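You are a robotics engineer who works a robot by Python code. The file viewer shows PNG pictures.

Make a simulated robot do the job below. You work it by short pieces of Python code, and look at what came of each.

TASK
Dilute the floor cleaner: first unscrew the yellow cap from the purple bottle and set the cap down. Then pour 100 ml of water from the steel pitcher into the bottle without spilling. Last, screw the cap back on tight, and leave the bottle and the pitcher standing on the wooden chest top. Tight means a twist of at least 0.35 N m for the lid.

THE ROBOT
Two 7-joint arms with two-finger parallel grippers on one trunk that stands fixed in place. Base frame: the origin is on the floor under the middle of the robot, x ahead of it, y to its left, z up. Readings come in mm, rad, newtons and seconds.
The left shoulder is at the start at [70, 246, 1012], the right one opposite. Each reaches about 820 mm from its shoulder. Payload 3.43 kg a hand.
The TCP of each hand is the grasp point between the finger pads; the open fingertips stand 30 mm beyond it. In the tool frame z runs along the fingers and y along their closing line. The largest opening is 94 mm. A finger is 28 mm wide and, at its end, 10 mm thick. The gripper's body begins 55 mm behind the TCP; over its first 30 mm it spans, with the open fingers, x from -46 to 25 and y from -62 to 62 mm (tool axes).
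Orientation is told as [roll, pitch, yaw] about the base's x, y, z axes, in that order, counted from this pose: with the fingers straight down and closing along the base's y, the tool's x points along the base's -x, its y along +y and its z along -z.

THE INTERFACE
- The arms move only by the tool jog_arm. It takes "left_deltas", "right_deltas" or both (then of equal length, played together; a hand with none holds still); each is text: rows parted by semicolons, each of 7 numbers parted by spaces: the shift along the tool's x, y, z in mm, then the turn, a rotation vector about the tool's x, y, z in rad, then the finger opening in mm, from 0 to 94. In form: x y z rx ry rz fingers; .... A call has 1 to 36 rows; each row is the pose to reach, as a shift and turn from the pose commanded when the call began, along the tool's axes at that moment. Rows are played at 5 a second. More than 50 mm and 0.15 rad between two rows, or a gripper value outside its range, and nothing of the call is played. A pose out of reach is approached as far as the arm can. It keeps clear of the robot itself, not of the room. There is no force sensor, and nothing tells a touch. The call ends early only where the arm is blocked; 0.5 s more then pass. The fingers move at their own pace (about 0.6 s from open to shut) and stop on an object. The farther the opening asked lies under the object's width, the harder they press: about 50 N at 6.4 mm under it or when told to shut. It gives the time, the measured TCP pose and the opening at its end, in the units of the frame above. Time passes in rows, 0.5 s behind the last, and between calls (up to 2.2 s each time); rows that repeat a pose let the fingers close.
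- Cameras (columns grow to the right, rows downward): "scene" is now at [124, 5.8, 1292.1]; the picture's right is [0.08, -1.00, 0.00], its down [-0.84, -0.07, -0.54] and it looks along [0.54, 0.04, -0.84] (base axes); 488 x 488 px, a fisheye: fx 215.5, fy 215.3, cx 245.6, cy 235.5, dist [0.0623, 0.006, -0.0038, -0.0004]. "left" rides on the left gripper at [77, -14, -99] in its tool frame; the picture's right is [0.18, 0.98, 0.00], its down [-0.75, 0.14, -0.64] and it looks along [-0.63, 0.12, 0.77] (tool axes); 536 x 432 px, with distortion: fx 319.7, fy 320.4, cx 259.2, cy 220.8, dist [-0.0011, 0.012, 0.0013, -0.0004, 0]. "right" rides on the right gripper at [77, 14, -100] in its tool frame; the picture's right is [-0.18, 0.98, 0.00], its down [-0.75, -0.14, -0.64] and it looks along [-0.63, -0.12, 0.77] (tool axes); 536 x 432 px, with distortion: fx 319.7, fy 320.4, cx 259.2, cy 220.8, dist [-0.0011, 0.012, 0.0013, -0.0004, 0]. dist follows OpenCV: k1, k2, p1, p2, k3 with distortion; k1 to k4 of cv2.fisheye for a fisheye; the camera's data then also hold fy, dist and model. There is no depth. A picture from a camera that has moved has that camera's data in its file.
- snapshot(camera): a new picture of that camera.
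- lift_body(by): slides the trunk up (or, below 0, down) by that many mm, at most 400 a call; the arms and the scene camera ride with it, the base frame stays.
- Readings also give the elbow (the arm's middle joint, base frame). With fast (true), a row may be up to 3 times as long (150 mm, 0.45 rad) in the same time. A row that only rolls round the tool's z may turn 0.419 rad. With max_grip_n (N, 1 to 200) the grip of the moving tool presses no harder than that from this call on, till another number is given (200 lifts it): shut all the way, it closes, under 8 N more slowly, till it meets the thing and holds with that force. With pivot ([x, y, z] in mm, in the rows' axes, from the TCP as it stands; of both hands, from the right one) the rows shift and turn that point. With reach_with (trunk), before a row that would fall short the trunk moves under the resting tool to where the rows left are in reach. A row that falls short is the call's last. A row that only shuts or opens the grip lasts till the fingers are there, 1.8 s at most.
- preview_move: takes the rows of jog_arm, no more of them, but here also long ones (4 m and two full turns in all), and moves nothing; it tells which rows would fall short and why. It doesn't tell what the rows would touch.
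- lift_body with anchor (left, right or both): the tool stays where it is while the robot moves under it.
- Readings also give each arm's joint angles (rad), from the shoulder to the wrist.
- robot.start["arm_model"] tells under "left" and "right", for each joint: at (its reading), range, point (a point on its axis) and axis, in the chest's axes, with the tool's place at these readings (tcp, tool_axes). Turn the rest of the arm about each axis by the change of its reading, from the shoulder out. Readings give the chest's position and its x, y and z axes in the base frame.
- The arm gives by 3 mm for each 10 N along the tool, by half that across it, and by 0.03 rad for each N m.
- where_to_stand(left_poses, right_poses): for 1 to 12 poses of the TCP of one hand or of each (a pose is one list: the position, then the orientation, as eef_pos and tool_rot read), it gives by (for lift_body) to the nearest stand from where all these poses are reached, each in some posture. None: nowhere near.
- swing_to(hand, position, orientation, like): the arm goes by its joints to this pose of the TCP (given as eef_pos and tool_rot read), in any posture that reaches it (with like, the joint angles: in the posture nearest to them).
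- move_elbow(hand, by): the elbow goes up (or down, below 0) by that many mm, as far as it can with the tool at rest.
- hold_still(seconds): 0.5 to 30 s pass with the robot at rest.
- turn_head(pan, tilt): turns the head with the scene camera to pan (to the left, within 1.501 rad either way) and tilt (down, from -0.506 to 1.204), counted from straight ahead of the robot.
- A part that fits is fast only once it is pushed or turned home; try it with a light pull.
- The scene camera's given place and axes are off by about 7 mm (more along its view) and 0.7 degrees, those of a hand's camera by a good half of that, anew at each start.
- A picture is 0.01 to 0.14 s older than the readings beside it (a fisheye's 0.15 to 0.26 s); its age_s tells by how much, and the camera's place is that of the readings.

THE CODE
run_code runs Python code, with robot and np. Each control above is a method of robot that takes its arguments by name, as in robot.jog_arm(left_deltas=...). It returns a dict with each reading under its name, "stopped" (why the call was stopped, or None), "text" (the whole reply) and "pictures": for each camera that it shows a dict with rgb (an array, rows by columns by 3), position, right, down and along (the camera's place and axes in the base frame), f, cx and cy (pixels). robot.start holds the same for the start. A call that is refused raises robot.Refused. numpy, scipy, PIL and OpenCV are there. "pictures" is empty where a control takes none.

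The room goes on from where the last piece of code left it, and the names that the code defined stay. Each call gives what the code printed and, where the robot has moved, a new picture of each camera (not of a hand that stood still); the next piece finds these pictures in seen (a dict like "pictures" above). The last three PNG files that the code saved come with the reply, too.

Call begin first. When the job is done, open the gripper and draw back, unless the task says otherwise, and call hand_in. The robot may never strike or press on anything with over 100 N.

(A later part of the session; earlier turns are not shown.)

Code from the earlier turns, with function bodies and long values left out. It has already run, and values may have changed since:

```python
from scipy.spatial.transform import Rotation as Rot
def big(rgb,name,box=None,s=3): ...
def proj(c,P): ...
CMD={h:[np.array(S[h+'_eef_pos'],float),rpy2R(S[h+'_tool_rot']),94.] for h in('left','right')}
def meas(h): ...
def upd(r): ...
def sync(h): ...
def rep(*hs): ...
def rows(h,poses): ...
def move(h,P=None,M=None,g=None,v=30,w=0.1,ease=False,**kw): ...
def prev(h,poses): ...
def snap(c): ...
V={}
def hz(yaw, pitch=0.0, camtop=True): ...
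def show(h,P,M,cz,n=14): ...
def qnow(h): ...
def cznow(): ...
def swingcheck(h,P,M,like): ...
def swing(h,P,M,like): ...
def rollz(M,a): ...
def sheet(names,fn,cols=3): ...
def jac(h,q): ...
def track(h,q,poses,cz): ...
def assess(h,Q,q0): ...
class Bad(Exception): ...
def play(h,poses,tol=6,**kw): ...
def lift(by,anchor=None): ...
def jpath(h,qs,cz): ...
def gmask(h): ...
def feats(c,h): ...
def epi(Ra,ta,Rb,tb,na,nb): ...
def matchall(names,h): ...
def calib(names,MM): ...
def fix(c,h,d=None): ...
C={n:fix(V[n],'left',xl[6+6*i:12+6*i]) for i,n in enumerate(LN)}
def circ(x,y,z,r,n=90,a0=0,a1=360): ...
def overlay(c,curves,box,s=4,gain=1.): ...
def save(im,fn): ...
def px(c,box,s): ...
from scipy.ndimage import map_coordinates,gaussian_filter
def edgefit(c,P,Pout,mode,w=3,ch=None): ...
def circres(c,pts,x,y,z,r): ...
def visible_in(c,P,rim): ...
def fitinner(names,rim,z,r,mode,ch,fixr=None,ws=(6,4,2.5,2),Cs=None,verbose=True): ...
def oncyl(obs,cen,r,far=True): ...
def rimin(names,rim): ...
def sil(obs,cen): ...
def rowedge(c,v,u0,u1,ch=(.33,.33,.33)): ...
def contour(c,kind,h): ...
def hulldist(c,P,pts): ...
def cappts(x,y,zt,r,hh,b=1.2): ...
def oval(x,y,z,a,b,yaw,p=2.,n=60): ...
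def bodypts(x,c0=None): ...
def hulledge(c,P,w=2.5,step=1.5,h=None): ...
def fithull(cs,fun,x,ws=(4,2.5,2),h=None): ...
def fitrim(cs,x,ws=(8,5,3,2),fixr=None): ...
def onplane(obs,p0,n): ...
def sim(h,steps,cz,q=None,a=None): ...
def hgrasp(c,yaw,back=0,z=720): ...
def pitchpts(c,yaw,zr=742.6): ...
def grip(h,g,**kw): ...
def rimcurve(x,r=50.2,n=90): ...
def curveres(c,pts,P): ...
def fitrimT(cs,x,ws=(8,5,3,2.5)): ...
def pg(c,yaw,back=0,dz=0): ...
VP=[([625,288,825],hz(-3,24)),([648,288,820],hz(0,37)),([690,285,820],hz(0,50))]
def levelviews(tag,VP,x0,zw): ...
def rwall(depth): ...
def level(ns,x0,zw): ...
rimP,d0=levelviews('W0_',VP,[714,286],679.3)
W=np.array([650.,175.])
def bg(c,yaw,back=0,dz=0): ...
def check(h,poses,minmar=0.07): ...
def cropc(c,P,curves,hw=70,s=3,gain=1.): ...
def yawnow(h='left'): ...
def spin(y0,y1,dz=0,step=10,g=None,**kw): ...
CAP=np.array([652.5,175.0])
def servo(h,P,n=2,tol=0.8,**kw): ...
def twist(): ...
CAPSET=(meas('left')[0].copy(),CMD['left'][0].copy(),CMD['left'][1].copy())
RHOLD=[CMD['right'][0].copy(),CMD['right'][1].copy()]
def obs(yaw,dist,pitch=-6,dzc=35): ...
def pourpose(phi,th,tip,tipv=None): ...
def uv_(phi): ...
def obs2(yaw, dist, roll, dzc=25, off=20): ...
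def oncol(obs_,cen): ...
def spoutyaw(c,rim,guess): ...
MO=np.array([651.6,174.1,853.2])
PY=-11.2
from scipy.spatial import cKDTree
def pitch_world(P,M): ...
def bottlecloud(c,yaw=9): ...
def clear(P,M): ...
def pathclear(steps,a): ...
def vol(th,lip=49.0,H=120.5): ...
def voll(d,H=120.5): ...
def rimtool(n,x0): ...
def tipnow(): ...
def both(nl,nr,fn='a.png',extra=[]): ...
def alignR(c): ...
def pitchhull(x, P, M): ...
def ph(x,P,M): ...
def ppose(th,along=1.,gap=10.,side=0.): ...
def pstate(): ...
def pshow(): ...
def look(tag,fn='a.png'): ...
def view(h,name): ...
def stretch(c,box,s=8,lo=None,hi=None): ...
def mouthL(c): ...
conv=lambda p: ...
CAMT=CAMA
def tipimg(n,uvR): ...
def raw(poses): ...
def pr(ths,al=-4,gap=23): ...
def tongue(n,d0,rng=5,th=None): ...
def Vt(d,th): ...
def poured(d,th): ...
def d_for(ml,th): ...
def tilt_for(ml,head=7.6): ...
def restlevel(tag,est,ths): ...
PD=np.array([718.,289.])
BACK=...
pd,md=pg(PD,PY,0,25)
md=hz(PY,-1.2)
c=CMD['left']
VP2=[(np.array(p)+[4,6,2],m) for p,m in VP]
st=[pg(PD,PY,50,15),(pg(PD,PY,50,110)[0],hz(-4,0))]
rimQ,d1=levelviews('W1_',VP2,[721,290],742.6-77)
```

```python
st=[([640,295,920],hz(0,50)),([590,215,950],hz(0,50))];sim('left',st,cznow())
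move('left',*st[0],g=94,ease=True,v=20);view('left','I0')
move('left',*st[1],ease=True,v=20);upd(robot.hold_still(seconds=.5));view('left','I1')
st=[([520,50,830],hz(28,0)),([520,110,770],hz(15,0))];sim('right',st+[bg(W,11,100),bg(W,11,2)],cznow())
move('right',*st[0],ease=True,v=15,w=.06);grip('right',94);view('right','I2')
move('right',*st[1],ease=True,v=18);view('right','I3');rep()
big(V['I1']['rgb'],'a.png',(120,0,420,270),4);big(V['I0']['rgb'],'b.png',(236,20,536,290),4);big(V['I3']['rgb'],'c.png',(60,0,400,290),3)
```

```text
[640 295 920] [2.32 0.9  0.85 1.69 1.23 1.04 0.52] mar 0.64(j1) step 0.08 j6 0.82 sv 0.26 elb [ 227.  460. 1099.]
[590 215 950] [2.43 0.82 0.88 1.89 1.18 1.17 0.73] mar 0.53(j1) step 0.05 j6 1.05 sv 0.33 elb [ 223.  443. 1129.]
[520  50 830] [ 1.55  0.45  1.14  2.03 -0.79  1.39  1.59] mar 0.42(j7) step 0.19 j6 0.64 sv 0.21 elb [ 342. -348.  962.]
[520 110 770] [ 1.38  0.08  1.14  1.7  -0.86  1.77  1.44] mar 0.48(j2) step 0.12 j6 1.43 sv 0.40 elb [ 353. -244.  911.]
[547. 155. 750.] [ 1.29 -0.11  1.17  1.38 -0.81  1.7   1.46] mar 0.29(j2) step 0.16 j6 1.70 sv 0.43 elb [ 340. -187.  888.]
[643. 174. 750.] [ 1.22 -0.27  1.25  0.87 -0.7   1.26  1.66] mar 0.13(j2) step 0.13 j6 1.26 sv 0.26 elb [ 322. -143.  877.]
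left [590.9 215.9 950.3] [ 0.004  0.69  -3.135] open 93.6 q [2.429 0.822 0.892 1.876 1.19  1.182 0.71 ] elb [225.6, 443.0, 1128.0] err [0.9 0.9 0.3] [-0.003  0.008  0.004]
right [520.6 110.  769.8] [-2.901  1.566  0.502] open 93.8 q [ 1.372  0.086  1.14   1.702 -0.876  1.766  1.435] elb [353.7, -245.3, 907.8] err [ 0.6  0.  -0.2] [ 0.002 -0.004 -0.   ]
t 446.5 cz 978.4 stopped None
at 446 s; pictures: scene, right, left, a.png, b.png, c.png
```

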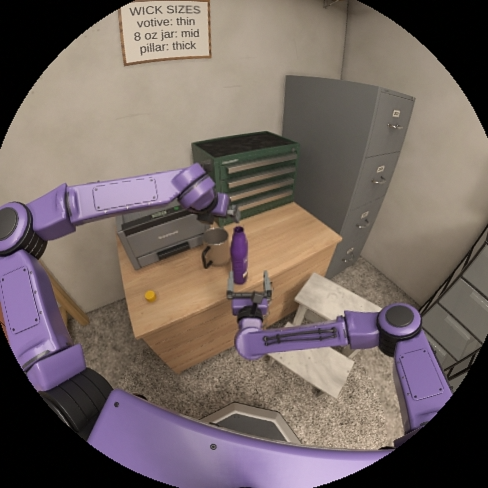

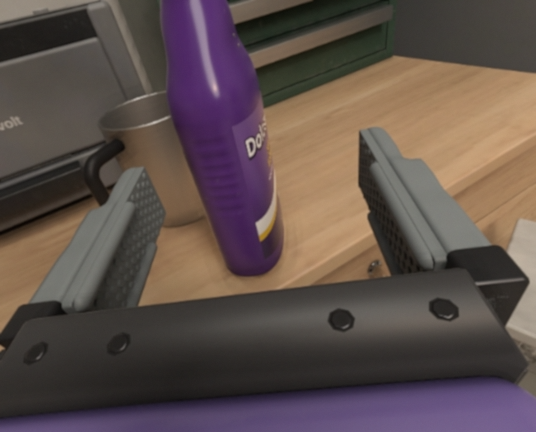

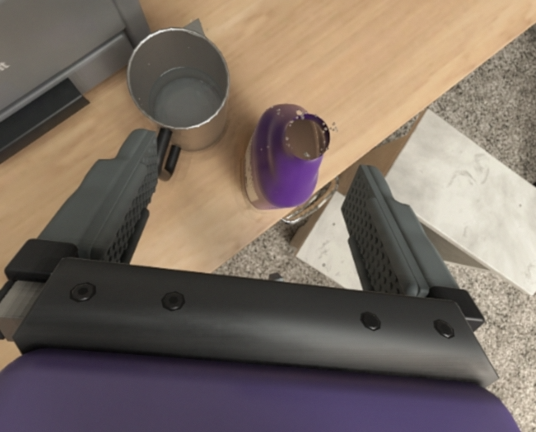

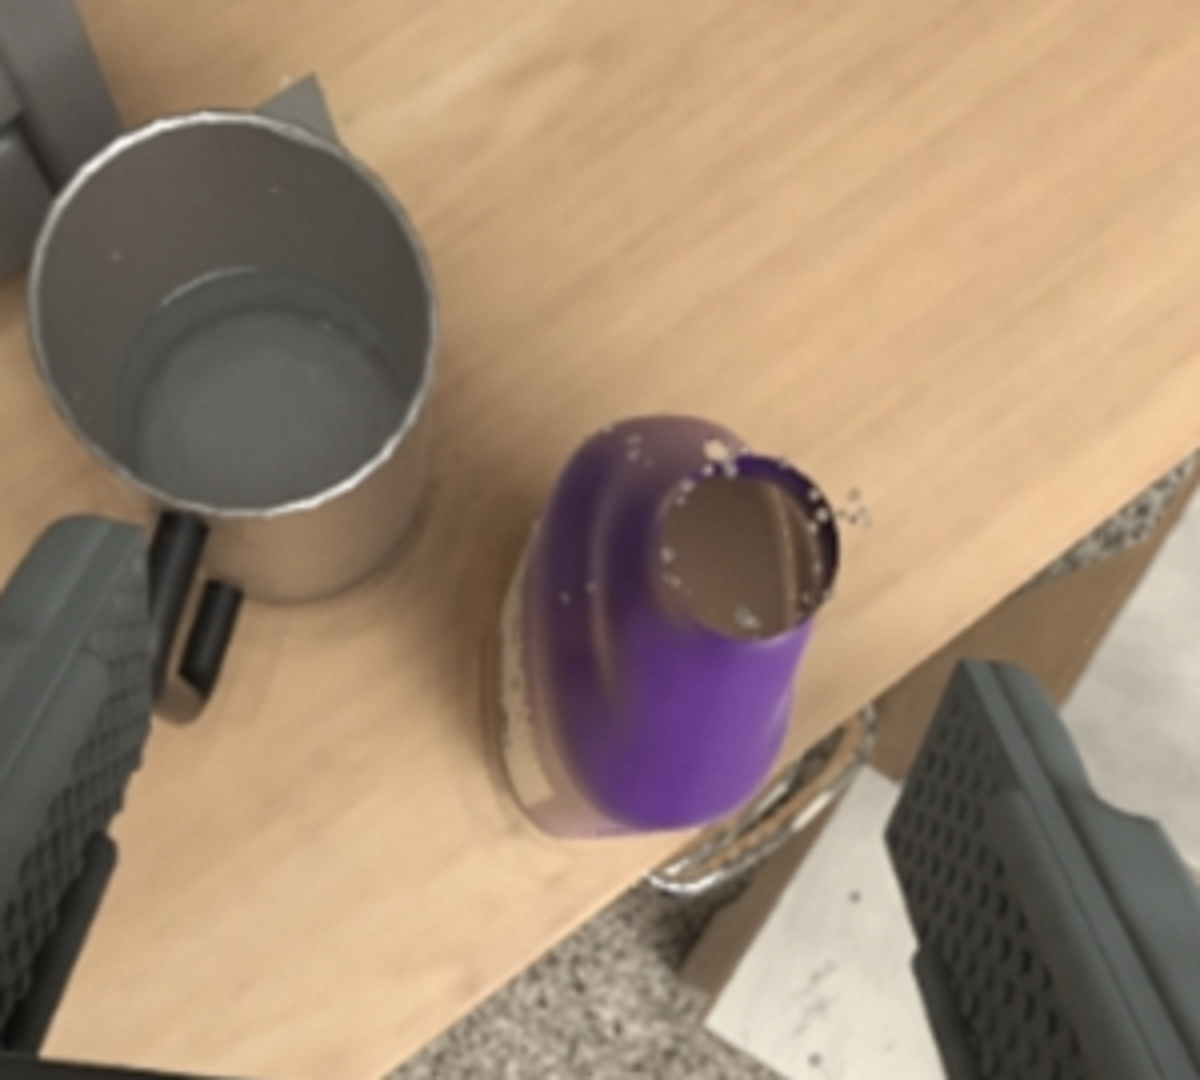

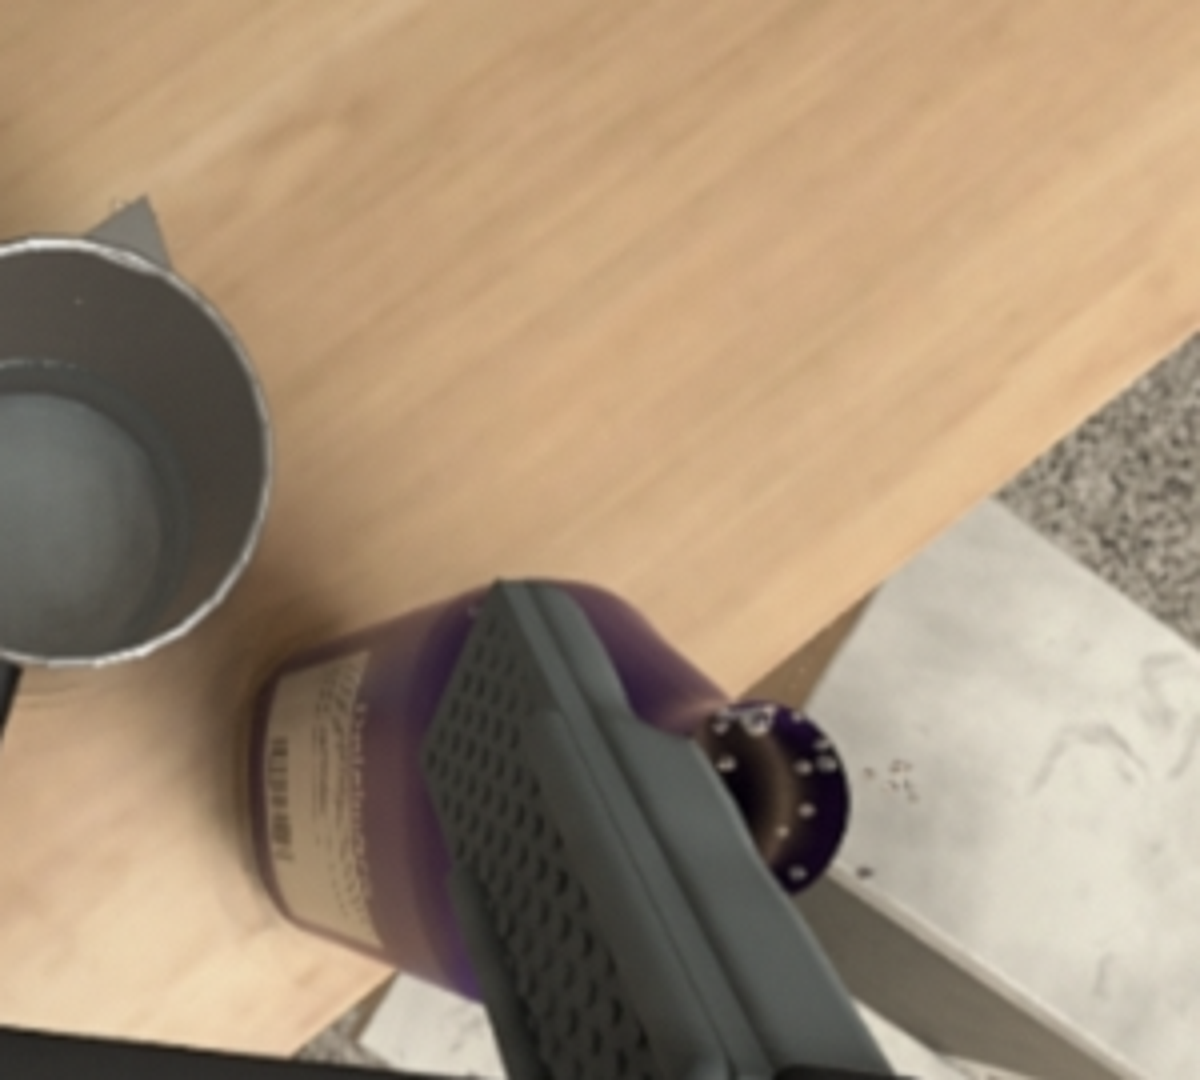

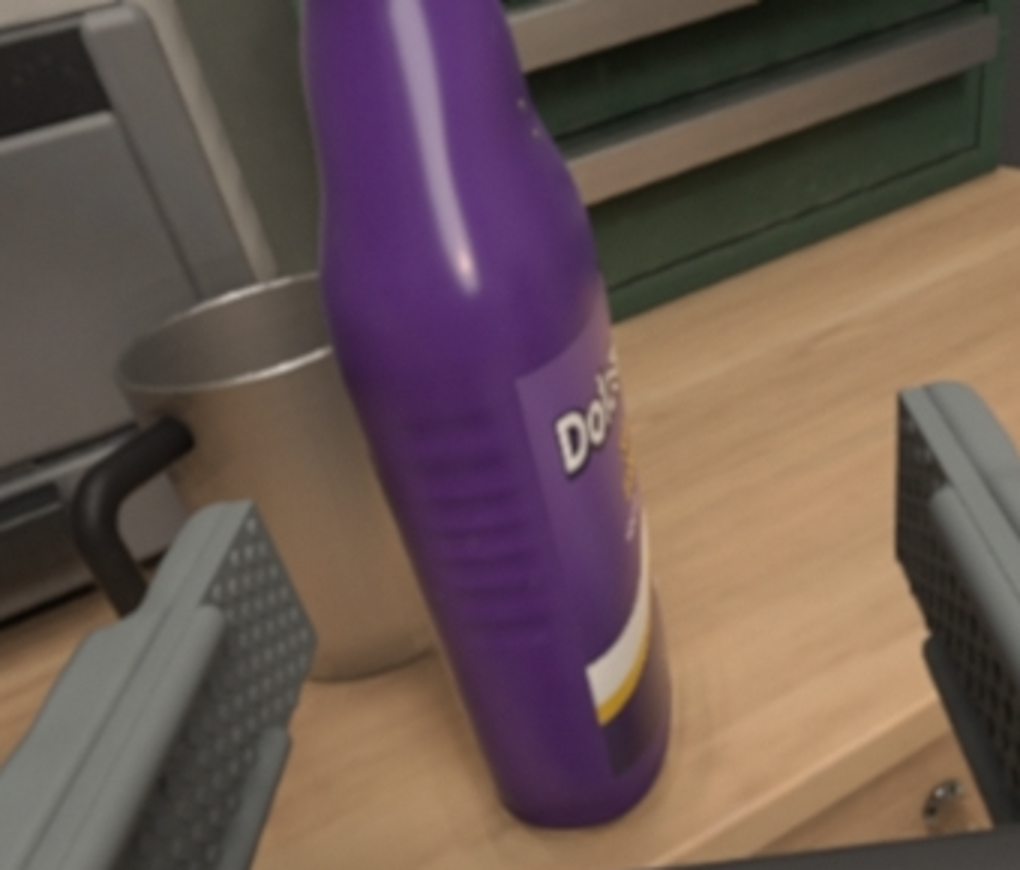

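```python
move('right',*bg(W,11,100),ease=True,v=15);move('right',*RHOLD,ease=True,v=12)
c=CMD['right'];play('right',[(c[0],c[1],g) for g in(84,76,70,66,63,60,57,54,54)]);grip('right',0);rep('right')
st=[([*CAP,930],hz(0,90))];sim('left',st,cznow())
move('left',*st[0],ease=True,v=15,w=.07)
ns=[];y0=0
for i,y in enumerate((0,90,165,-15,-90)):
    if y!=y0: spin(y0,y,step=15);y0=y
    upd(robot.hold_still(seconds=.5));n='O%d'%i;view('left',n);C[n]=fix(V[n],'left');ns.append(n)
    print(y,meas('left')[0],end=' ');fithull([C[n]],lambda x:circ(x[0],x[1],853.2,x[2],60),[652,174.5,16.6],ws=(4,2,1.5))
mo2=fithull([C[n] for n in ns],lambda x:circ(*x,60),[652,174.5,853.2,16.6],ws=(4,2,1.5))
save(np.hstack([cropc(C[n],mo2[:3],[circ(*mo2,30)],45,3,1.3) for n in ns]),'a.png');rep('left')
```

```text
right [644.1 173.5 751. ] [-1.315  1.571  2.019] open 64.0 q [ 1.234 -0.262  1.248  0.885 -0.688  1.262  1.658] elb [323.2, -143.3, 878.0] err [ 1.  -0.2  1. ] [-0. -0.  0.]
t 453.5 cz 978.4 stopped None
[652. 175. 930.] [ 2.06  0.19  0.88  0.74  1.69  1.92 -0.24] mar 0.54(j1) step 0.16 j6 1.18 sv 0.17 elb [ 334.  278. 1097.]
0 [654.9 176.5 928.6] [652.718 174.762  16.814] med 0.22
90 [653.7 175.6 929.4] [653.94  172.879  16.716] med 0.11
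165 [653.9 176.9 929.8] [654.097 174.56   16.672] med 0.11
-15 [653.7 176.5 929.5] [651.169 174.917  16.871] med 0.2
-90 [653.9 176.4 929.1] [652.758 177.368  16.747] med 0.16
[652.763 174.787 856.368  16.436] med 0.35
left [653.9 176.4 929.1] [0.01  0.002 1.573] open 93.6 q [ 2.04   0.185  0.908  0.707  1.653  1.955 -1.834] elb [337.1, 277.1, 1092.6] err [ 1.4  1.4 -0.9] [-0.002  0.01   0.002]
t 468.4 cz 977.9 stopped None
at 468 s; pictures: scene, right, left, a.png
```

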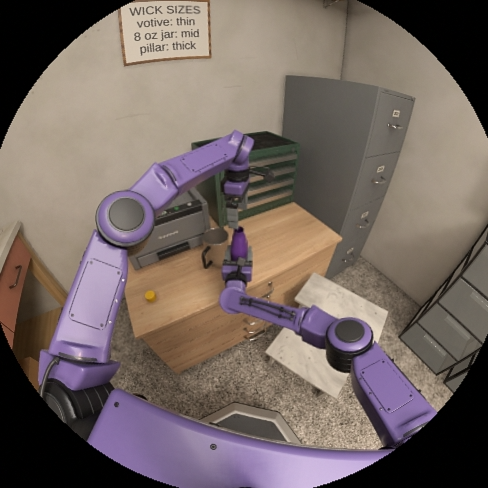

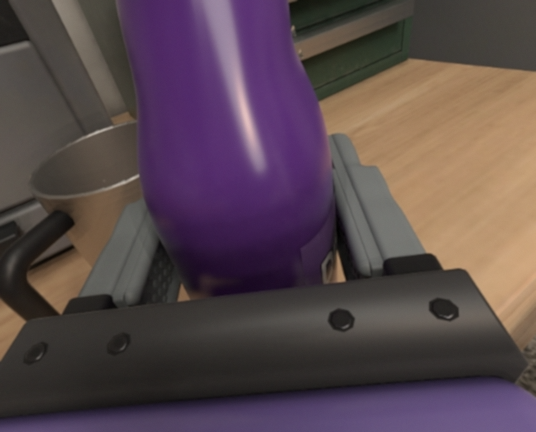

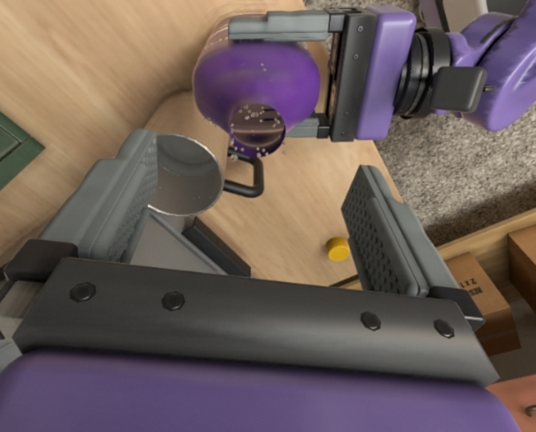

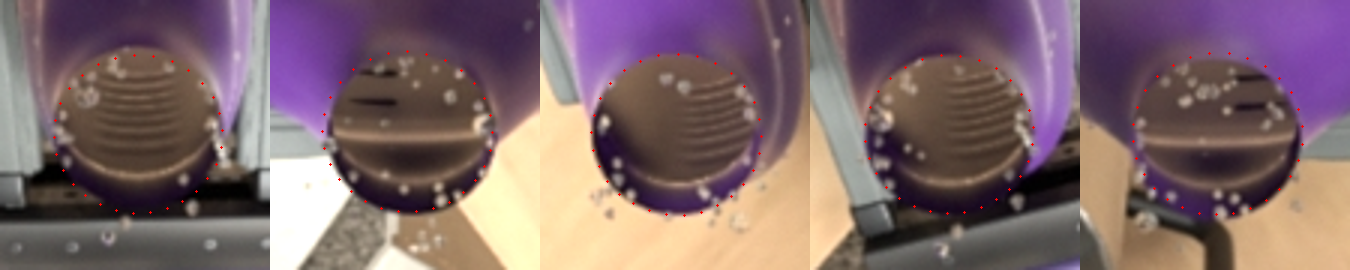

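```python
NECK=np.array([652.9,174.9])
spin(-90,-35,step=15)
def rebase(h='left',k=1.):
    p,m=meas(h);CMD[h][0]=CMD[h][0]+(p-CMD[h][0])*k
    CMD[h][1]=Rot.from_rotvec(Rot.from_matrix(m@CMD[h][1].T).as_rotvec()*k).as_matrix()@CMD[h][1]
cs=CAPSET[0][:2]
st=[([530,360,900],hz(-35,90)),([*cs,760],hz(-40,90)),([*cs,700],hz(-40,90))];sim('left',st,cznow())
for p,m in st: move('left',p,m,g=64,ease=True,v=22);rep('left')
upd(robot.hold_still(seconds=.5));rebase(k=.8);move('left',[*cs,700],hz(-40,90));upd(robot.hold_still(seconds=.5));rep('left');view('left','C0')
for n in('N6','C0'):
    print(V[n]['tool'][0]);cc=fithull([fix(V[n],'left')],lambda x:cappts(x[0],x[1],644.5,x[2],24),[*cs,19.2],ws=(5,3,2),h='left')
save(cropc(fix(V['C0'],'left'),[*cs,640],[cappts(*cc[:2],644.5,cc[2],24)],70,4),'a.png')
```

```text
[530 360 900] [ 2.42  0.93  0.73  1.56  1.48  1.79 -0.77] mar 0.55(j1) step 0.12 j6 1.78 sv 0.17 elb [ 212.  466. 1105.]
[454. 468. 760.] [ 2.49  1.39  0.48  1.76  1.19  1.64 -0.91] mar 0.47(j1) step 0.07 j6 1.64 sv 0.25 elb [ 130.  529. 1014.]
[454. 468. 700.] [ 2.31  1.34  0.48  1.73  1.27  1.41 -0.82] mar 0.50(j1) step 0.08 j6 1.41 sv 0.25 elb [ 147.  525. 1012.]
left [530.3 361.3 900.8] [ 0.003 -0.005  2.529] open 63.7 q [ 2.442  0.908  0.691  1.546  1.517  1.777 -0.78 ] elb [213.8, 464.1, 1110.1] err [0.3 1.3 0.8] [ 0.     0.006 -0.002]
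t 473.3 cz 977.1 stopped None
left [455.4 467.9 759.3] [0.004 0.001 2.439] open 63.7 q [ 2.536  1.37   0.421  1.758  1.22   1.616 -0.913] elb [132.4, 528.3, 1014.4] err [ 1.4  0.4 -0.7] [-0.004  0.002 -0.004]
t 476.4 cz 977.1 stopped None
left [453.5 468.2 699.6] [ 0.004 -0.001  2.439] open 63.7 q [ 2.346  1.326  0.436  1.726  1.297  1.396 -0.826] elb [144.9, 526.2, 1017.4] err [-0.5  0.7 -0.4] [-0.002  0.003 -0.004]
t 477.8 cz 977.1 stopped None
left [455.3 467.3 700.3] [0.004 0.001 2.439] open 63.7 q [ 2.34   1.321  0.44   1.723  1.302  1.391 -0.824] elb [149.0, 523.9, 1015.2] err [ 1.3 -0.2  0.3] [-0.004  0.002 -0.004]
t 479.3 cz 977.1 stopped None
[453.3 467.8 701.4]
[452.97  468.523  19.056] med 0.21
[455.3 467.3 700.3]
[453.431 468.368  18.929] med 0.23
at 479 s; pictures: scene, right, left, a.png
```

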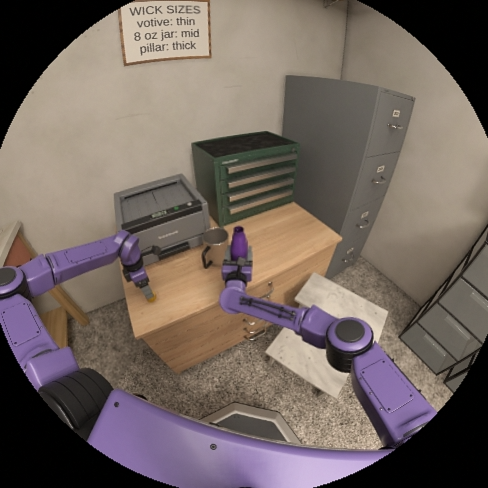

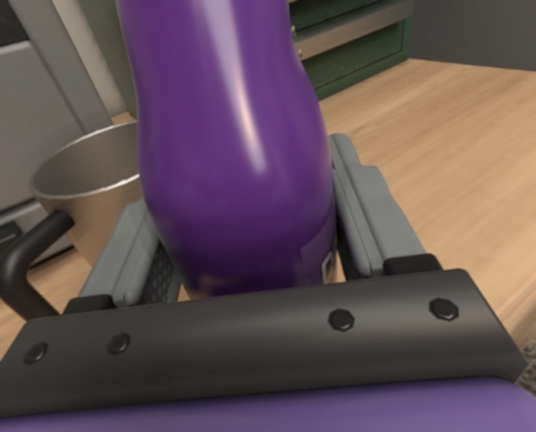

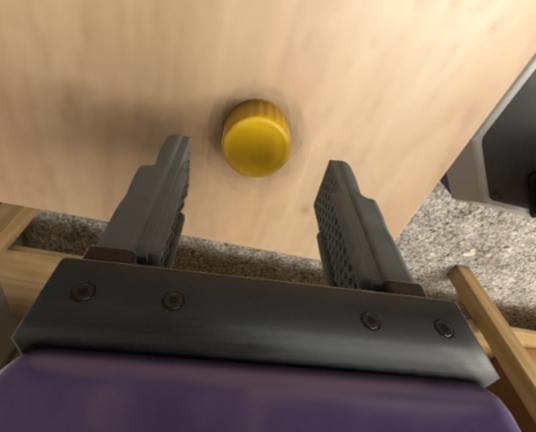

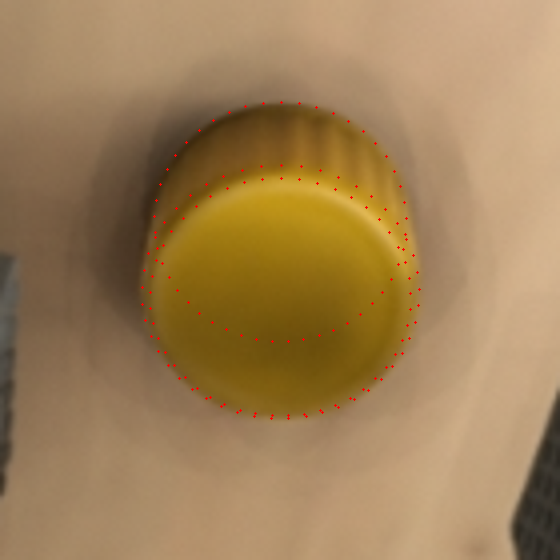

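```python
move('left',[cs[0]-.6,cs[1],662],ease=True,v=8);move('left',[cs[0]-.6,cs[1],652.6],ease=True,v=3);rep('left');view('left','C1')
def capin(n):
    c=fix(V[n],'left');F=np.diag([1.,-1,-1]);Rr=CAMT[1].T@F
    ct={**c,'position':CAMT[0]@F,'right':CAMT[1][:,0]@F,'down':CAMT[1][:,1]@F,'along':CAMT[1][:,2]@F}
    print(n,end=' ');return fithull([ct],lambda x:cappts(x[0],x[1],-8,19.0,24),[0.3,0.3],ws=(5,3,2)),ct
for n in('K6','N5','C1'): capin(n)
c=CMD['left'];play('left',[(c[0],c[1],g) for g in(54,48,44,41,38,35,32,32)]);grip('left',0);rep('left');view('left','C2')
move('left',CMD['left'][0]+[0,0,40],ease=True,v=8);view('left','C3')
for n in('K7','N3','C3'): capin(n)
save(np.hstack([overlay(V[n],[],(190,120,330,250),4) for n in('K7','N3','C3')]),'a.png')
```

```text
left [454.2 466.6 653. ] [0.003 0.    2.45 ] open 63.7 q [ 2.166  1.264  0.469  1.674  1.375  1.216 -0.752] elb [169.2, 517.4, 1008.9] err [ 0.8 -0.9  0.4] [-0.002  0.002  0.007]
t 482.3 cz 977.1 stopped None
K6 [-1.518 -0.121] med 0.31
N5 [-1.198 -0.345] med 0.21
C1 [-0.682  0.798] med 0.87
left [454.  468.1 652.6] [0.003 0.    2.45 ] open 37.9 q [ 2.161  1.26   0.471  1.67   1.379  1.213 -0.752] elb [167.7, 518.6, 1013.5] err [0.6 0.6 0. ] [-0.002  0.002  0.007]
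t 485.3 cz 977.1 stopped None
K7 [-1.418 -0.121] med 0.32
N3 [-1.543 -0.235] med 0.24
C3 [-0.583 -0.126] med 0.54
at 487 s; pictures: scene, right, left, a.png
```

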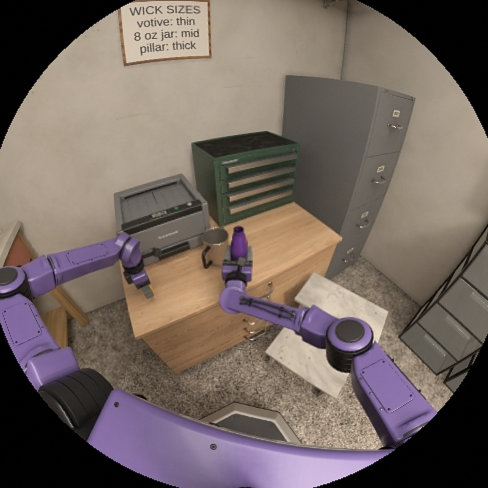

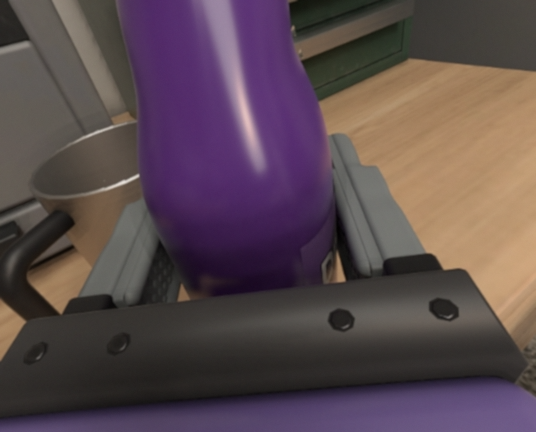

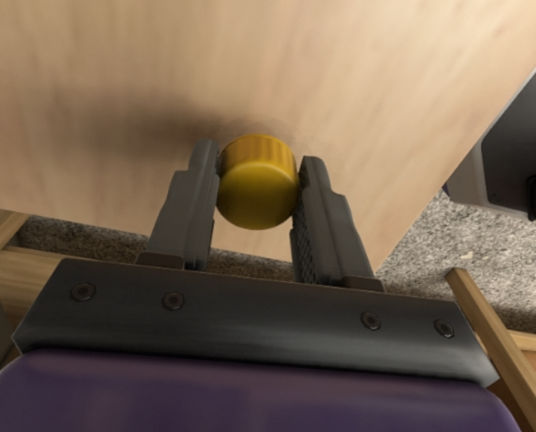

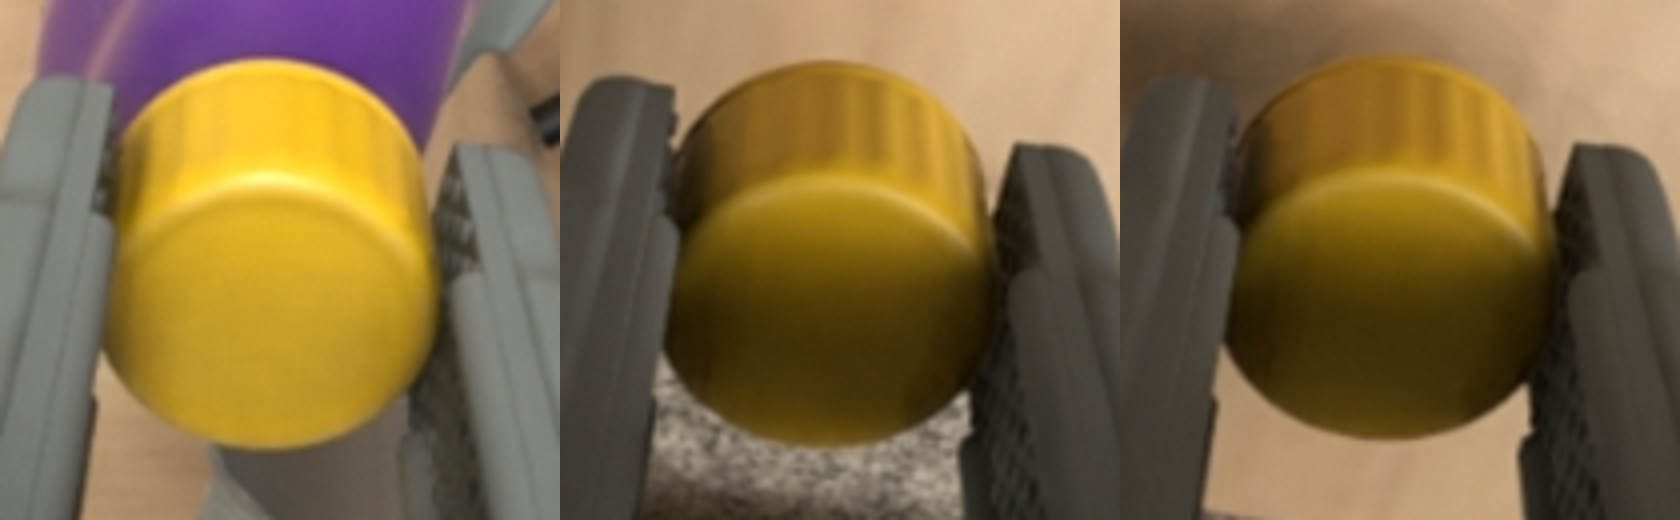

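```python
st=[([*cs,800],hz(-40,90)),([540,350,925],hz(-30,90)),([*NECK,925],hz(0,90))];sim('left',st,cznow())
for p,m in st: move('left',p,m,ease=True,v=20)
spin(0,165,step=15);rep('left')
move('left',[*NECK,908],ease=True,v=5);upd(robot.hold_still(seconds=.5));rep('left')
servo('left',[*NECK,908],tol=.7);rep('left');view('left','C4')
save(overlay(fix(V['C4'],'left'),[circ(*NECK,854.5,16.6,30)],(190,80,330,250),4),'a.png')
```

```text
[454. 468. 800.] [ 2.65  1.38  0.41  1.76  1.18  1.75 -0.97] mar 0.31(j1) step 0.10 j6 1.39 sv 0.23 elb [ 125.  528. 1024.]
[540 350 925] [ 2.44  0.85  0.72  1.48  1.54  1.82 -0.72] mar 0.32(j1) step 0.07 j6 1.74 sv 0.24 elb [ 220.  450. 1121.]
[653. 175. 925.] [ 2.05  0.19  0.88  0.74  1.69  1.91 -0.24] mar 0.53(j1) step 0.11 j6 1.80 sv 0.17 elb [ 334.  279. 1094.]
left [654.8 175.7 924.7] [ 0.     0.002 -0.26 ] open 37.9 q [2.059 0.159 0.815 0.707 1.761 1.908 2.62 ] elb [334.5, 271.8, 1094.5] err [ 1.9  0.8 -0.3] [0.001 0.002 0.002]
t 499.3 cz 977.6 stopped None
left [654.8 174.7 906.5] [ 0.     0.004 -0.26 ] open 37.9 q [2.046 0.183 0.827 0.757 1.763 1.85  2.669] elb [339.4, 279.7, 1093.3] err [ 1.9 -0.2 -1.5] [0.001 0.004 0.002]
t 501.5 cz 977.6 stopped None
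left [652.9 176.2 907.6] [ 0.     0.004 -0.26 ] open 37.9 q [2.054 0.194 0.829 0.782 1.763 1.845 2.679] elb [336.1, 280.5, 1092.3] err [ 2.3  0.5 -1.3] [0.001 0.004 0.002]
t 502.6 cz 977.6 stopped None
at 503 s; pictures: scene, left, a.png
```

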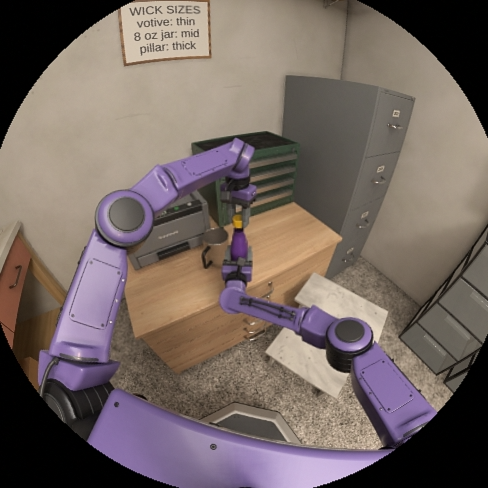

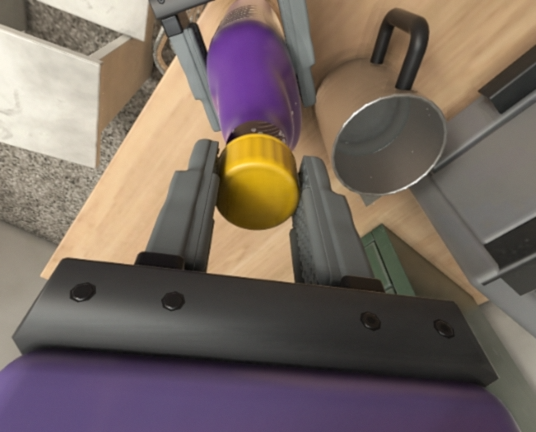

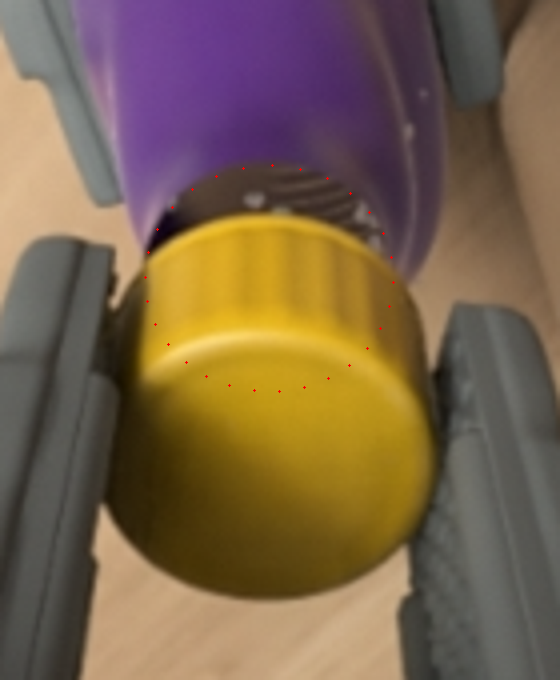

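```python
def tw():
    twist();print('      tcp',meas('left')[0])
move('left',CMD['left'][0]+[0.3,-1.1,-3]);tw()
for k in range(14):
    z=meas('left')[0][2]
    move('left',CMD['left'][0]-[0,0,3 if z>889 else 1.5]);tw()
    if meas('left')[0][2]-CMD['left'][0][2]>1.6 or meas('left')[0][2]<880: break
view('left','C5')
save(np.hstack([overlay(V[n],[],(160,20,360,260),3) for n in('U7','C5')]),'a.png')
```

```text
yaw 165 z 904.0 j7 2.684 | l dp [ 1.8  0.3 -1.9] drot [1. 4. 2.] op 37.9 | r dp [-0.5  0.1  1.3] drot [1. 0. 4.] op 64.0
      tcp [652.7 174.9 904. ]
yaw 165 z 902.6 j7 2.690 | l dp [ 3.1  1.6 -0.3] drot [1. 4. 2.] op 37.9 | r dp [-0.5  0.1  1.3] drot [-0. -0. -1.] op 64.0
      tcp [654.  176.2 902.6]
yaw 165 z 898.1 j7 2.704 | l dp [ 1.6  0.1 -1.8] drot [2. 1. 2.] op 37.9 | r dp [-0.5  0.   1.3] drot [2. 1. 2.] op 64.0
      tcp [652.5 174.7 898.1]
yaw 165 z 897.2 j7 2.707 | l dp [ 2.3 -0.1  0.3] drot [1. 4. 2.] op 37.9 | r dp [-0.5  0.   1.3] drot [1. 0. 1.] op 64.0
      tcp [653.2 174.5 897.2]
yaw 165 z 891.6 j7 2.707 | l dp [ 2.3  1.  -2.3] drot [1. 4. 2.] op 37.9 | r dp [-0.5  0.   1.3] drot [2. 1. 0.] op 64.0
      tcp [653.2 175.6 891.6]
yaw 165 z 890.7 j7 2.714 | l dp [ 3.  -0.7 -0.2] drot [3. 3. 2.] op 37.9 | r dp [-0.4 -0.2  1.3] drot [3. 2. 3.] op 64.0
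      tcp [653.9 173.9 890.7]
yaw 165 z 885.6 j7 2.726 | l dp [ 1.9 -0.6 -2.3] drot [3. 3. 2.] op 37.9 | r dp [-0.5 -0.3  1.3] drot [ 4.  1. -1.] op 64.0
      tcp [652.8 174.  885.6]
yaw 165 z 886.1 j7 2.726 | l dp [ 3.7 -0.3 -0.3] drot [3. 3. 2.] op 37.9 | r dp [-0.5  0.   1.3] drot [2. 1. 2.] op 64.0
      tcp [654.6 174.3 886.1]
yaw 165 z 884.3 j7 2.733 | l dp [ 1.1 -0.5 -0.6] drot [2. 1. 2.] op 37.9 | r dp [-0.3 -0.2  1.4] drot [2. 1. 1.] op 64.0
      tcp [652.  174.1 884.3]
yaw 165 z 884.3 j7 2.731 | l dp [ 1.2 -0.9  0.9] drot [ 5.  3. -2.] op 37.9 | r dp [-0.2 -0.4  1.4] drot [6. 3. 0.] op 64.0
      tcp [652.1 173.7 884.3]
yaw 165 z 884.3 j7 2.731 | l dp [ 1.1 -1.   2.4] drot [ 5.  3. -2.] op 37.9 | r dp [-0.2 -0.4  1.4] drot [5. 2. 1.] op 64.0
      tcp [652.  173.6 884.3]
at 510 s; pictures: scene, right, left, a.png
```

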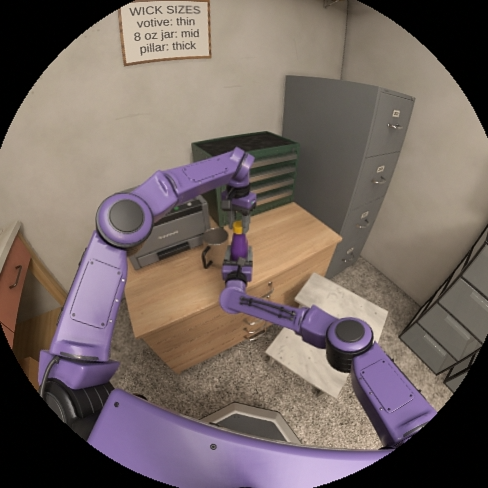

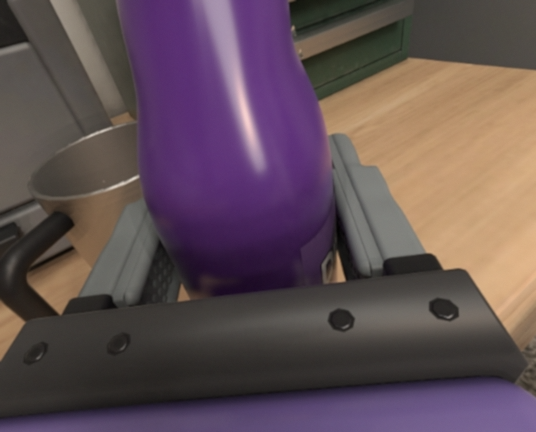

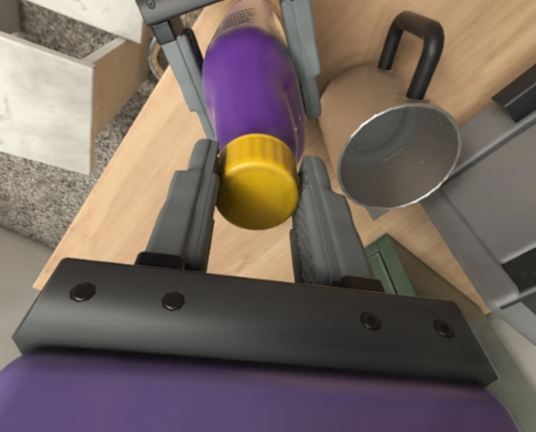

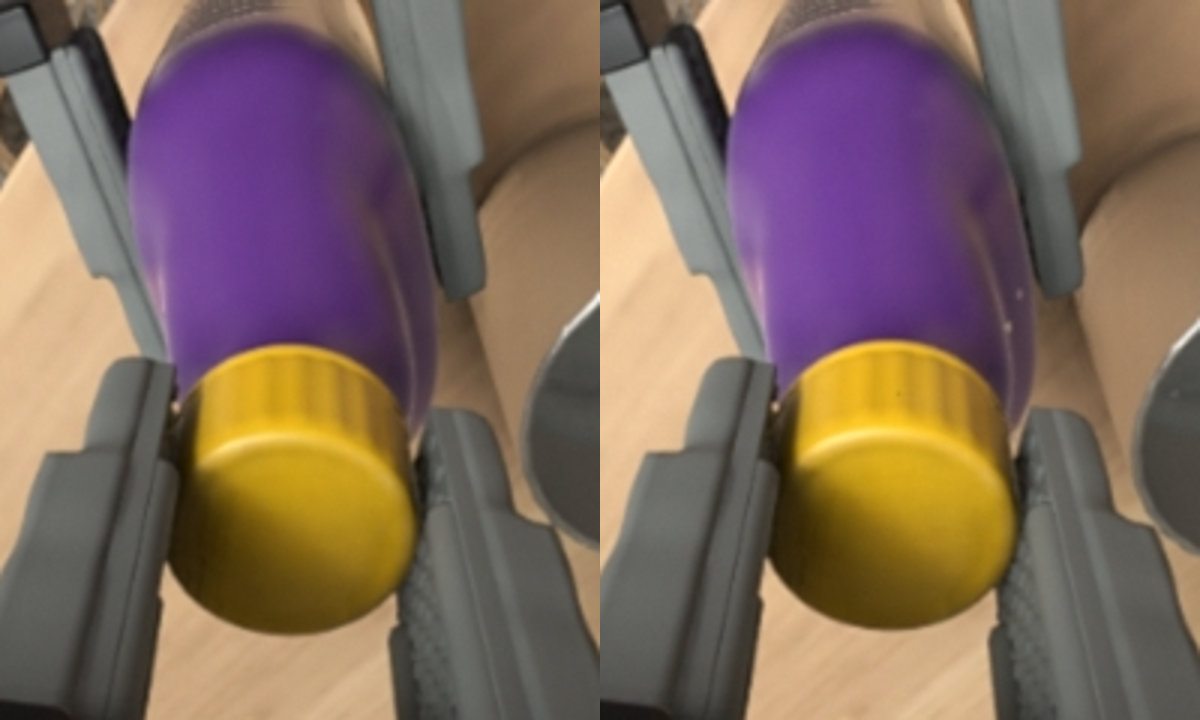

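```python
def tq():
    l=Rot.from_matrix(meas('left')[1]@CMD['left'][1].T).as_rotvec()[2]*1000;r_=Rot.from_matrix(meas('right')[1]@CMD['right'][1].T).as_rotvec()[2]*1000
    return l,r_
tot=0
while tot<305:
    l,r_=tq();d=30 if (tot<200 and l<8) else (10 if l<12 else 4);d=min(d,308-tot)
    spin(0,-d,dz=-d/360*3.2,step=8);tot+=d;print(tot,end=' ');twist()
    l,r_=tq()
    if l>=22 and r_<=-17: break
view('left','C6')
```

```text
30 yaw 135 z 883.9 j7 2.224 | l dp [ 0.7 -0.1  2.3] drot [ 1. -1.  8.] op 37.9 | r dp [-0.5  0.   1.3] drot [2. 0. 2.] op 64.0
40 yaw 125 z 881.8 j7 2.049 | l dp [1.8 0.4 0.3] drot [ 3. -2.  4.] op 37.9 | r dp [-0.6 -0.4  1.3] drot [ 6. -1. -2.] op 64.0
70 yaw 95 z 881.4 j7 1.527 | l dp [2.2 0.8 0.1] drot [ 3.  0. 12.] op 37.9 | r dp [-0.5 -0.2  1.3] drot [4. 0. 1.] op 64.0
80 yaw 85 z 881.3 j7 1.349 | l dp [2.1 0.8 0.1] drot [3. 1. 3.] op 37.9 | r dp [-0.6 -0.2  1.3] drot [ 4. -0.  0.] op 64.0
110 yaw 55 z 881.6 j7 0.829 | l dp [2.8 0.4 0.7] drot [ 0. -1.  6.] op 37.9 | r dp [-0.7 -0.4  1.3] drot [ 4. -1.  0.] op 64.0
140 yaw 25 z 881.3 j7 0.307 | l dp [2.4 0.4 0.7] drot [ 4. -1.  6.] op 37.9 | r dp [-0.9 -0.3  1.3] drot [ 3. -2. -2.] op 64.0
170 yaw -5 z 880.9 j7 -0.223 | l dp [1.6 1.  0.5] drot [ 1.  1. -0.] op 37.9 | r dp [-0.7 -0.2  1.3] drot [ 3. -0.  1.] op 64.0
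200 yaw -35 z 880.5 j7 -0.740 | l dp [1.3 0.9 0.4] drot [3. 0. 4.] op 37.9 | r dp [-0.8 -0.1  1.3] drot [ 2. -1.  0.] op 64.0
210 yaw -45 z 880.4 j7 -0.909 | l dp [1.1 1.1 0.4] drot [ 1. -3.  5.] op 37.9 | r dp [-0.9 -0.1  1.3] drot [ 2. -2.  2.] op 64.0
220 yaw -55 z 880.6 j7 -1.093 | l dp [ 1.7 -0.5  0.7] drot [ 0. -0.  5.] op 37.9 | r dp [-0.7 -0.1  1.3] drot [2. 0. 0.] op 64.0
230 yaw -65 z 880.5 j7 -1.260 | l dp [ 1.7 -0.6  0.7] drot [2. 1. 7.] op 37.9 | r dp [-0.6 -0.1  1.3] drot [2. 0. 2.] op 64.0
240 yaw -75 z 880.4 j7 -1.438 | l dp [ 1.5 -0.7  0.7] drot [5. 0. 3.] op 37.9 | r dp [-0.7 -0.2  1.3] drot [ 1. -0. -1.] op 64.0
250 yaw -85 z 880.3 j7 -1.607 | l dp [ 1.6 -0.8  0.6] drot [4. 1. 8.] op 37.9 | r dp [-0.6 -0.2  1.3] drot [ 2. -0. -6.] op 64.0
260 yaw -95 z 880.2 j7 -1.772 | l dp [ 1.2 -0.9  0.6] drot [ 3.  1. 16.] op 37.9 | r dp [-0.8 -0.3  1.3] drot [  1.  -1. -17.] op 64.0
264 yaw -99 z 880.4 j7 -1.834 | l dp [ 4.1 -0.2  0.9] drot [ 3. -0. 24.] op 37.9 | r dp [-0.5 -0.5  1.3] drot [  3.   0. -17.] op 64.0
268 yaw -103 z 880.4 j7 -1.902 | l dp [ 3.9 -0.   0.9] drot [ 4. -1. 24.] op 37.9 | r dp [-0.6 -0.3  1.3] drot [  1.  -0. -17.] op 64.0
272 yaw -107 z 880.4 j7 -1.970 | l dp [3.8 0.2 0.9] drot [ 1. -3. 25.] op 37.9 | r dp [-0.6 -0.3  1.3] drot [  2.  -2. -18.] op 64.0
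at 528 s; pictures: scene, right, left
```

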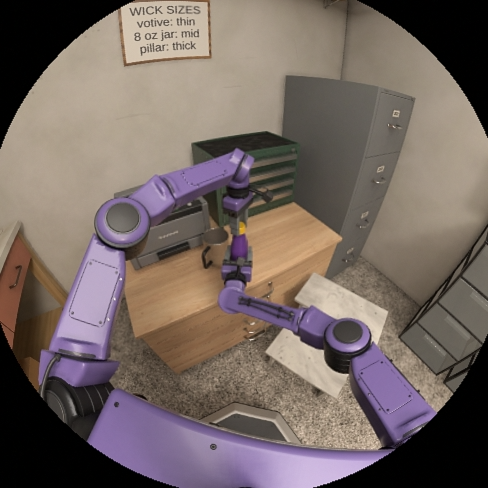

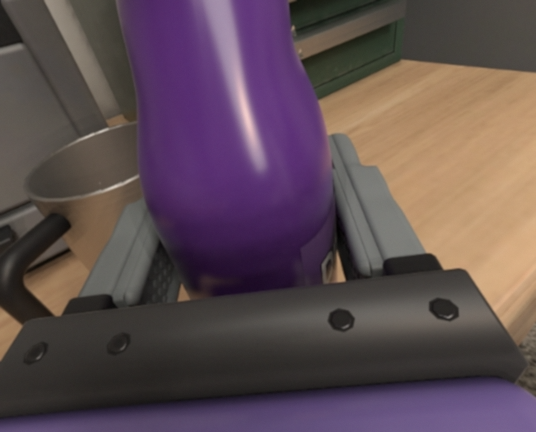

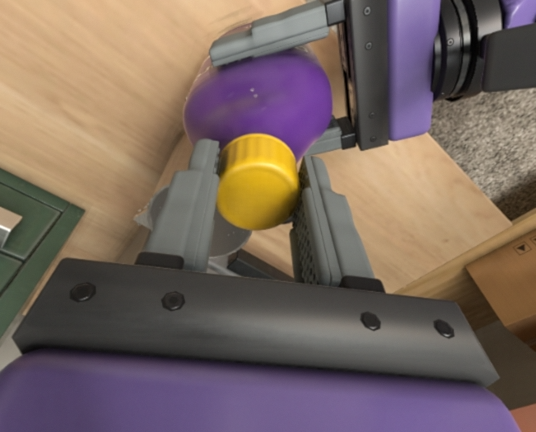

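```python
ns=['C6']
for i in range(2):
    spin(0,-4,step=2);twist();n='C7%d'%i;view('left',n);view('right',n+'r');ns.append(n)
prof=[]
for n in ns:
    c=V[n];P=np.array([[19.1*np.cos(a),19.1*np.sin(a),20.] for a in np.radians(np.arange(-50,50.1,.5))])+[-0.6,0,0]
    ct={**c,'position':CAMT[0],'right':CAMT[1][:,0],'down':CAMT[1][:,1],'along':CAMT[1][:,2]}
    g=c['rgb'].astype(float)[...,:2].mean(2);p=0
    for dz in(-4,-2,0,2,4,6):
        a=proj(ct,P+[0,0,dz]);p=p+map_coordinates(g,[a[:,1],a[:,0]],order=3)
    prof.append(p-gaussian_filter(p,12))
for p in prof[1:]:
    cc=[np.dot(prof[0][30:-30],np.roll(p,k)[30:-30])/np.linalg.norm(prof[0][30:-30])/np.linalg.norm(np.roll(p,k)[30:-30]) for k in range(-20,21)];print('rib shift deg',(np.argmax(cc)-20)*.5,round(max(cc),2))
save(np.vstack([overlay(V[n],[],(205,125,315,175),8) for n in ns]),'a.png')
```

```text
yaw -111 z 880.4 j7 -2.014 | l dp [ 3.7 -0.   0.9] drot [-0. -1. 47.] op 37.9 | r dp [-0.8 -0.4  1.3] drot [  0.  -1. -38.] op 64.0
yaw -115 z 880.4 j7 -2.080 | l dp [ 3.7 -0.3  0.9] drot [-2. -1. 52.] op 37.9 | r dp [-0.8 -1.4  1. ] drot [  2.  -1. -43.] op 64.0
rib shift deg 0.0 1.0
rib shift deg 0.0 0.98
at 529 s; pictures: scene, right, left, a.png
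```

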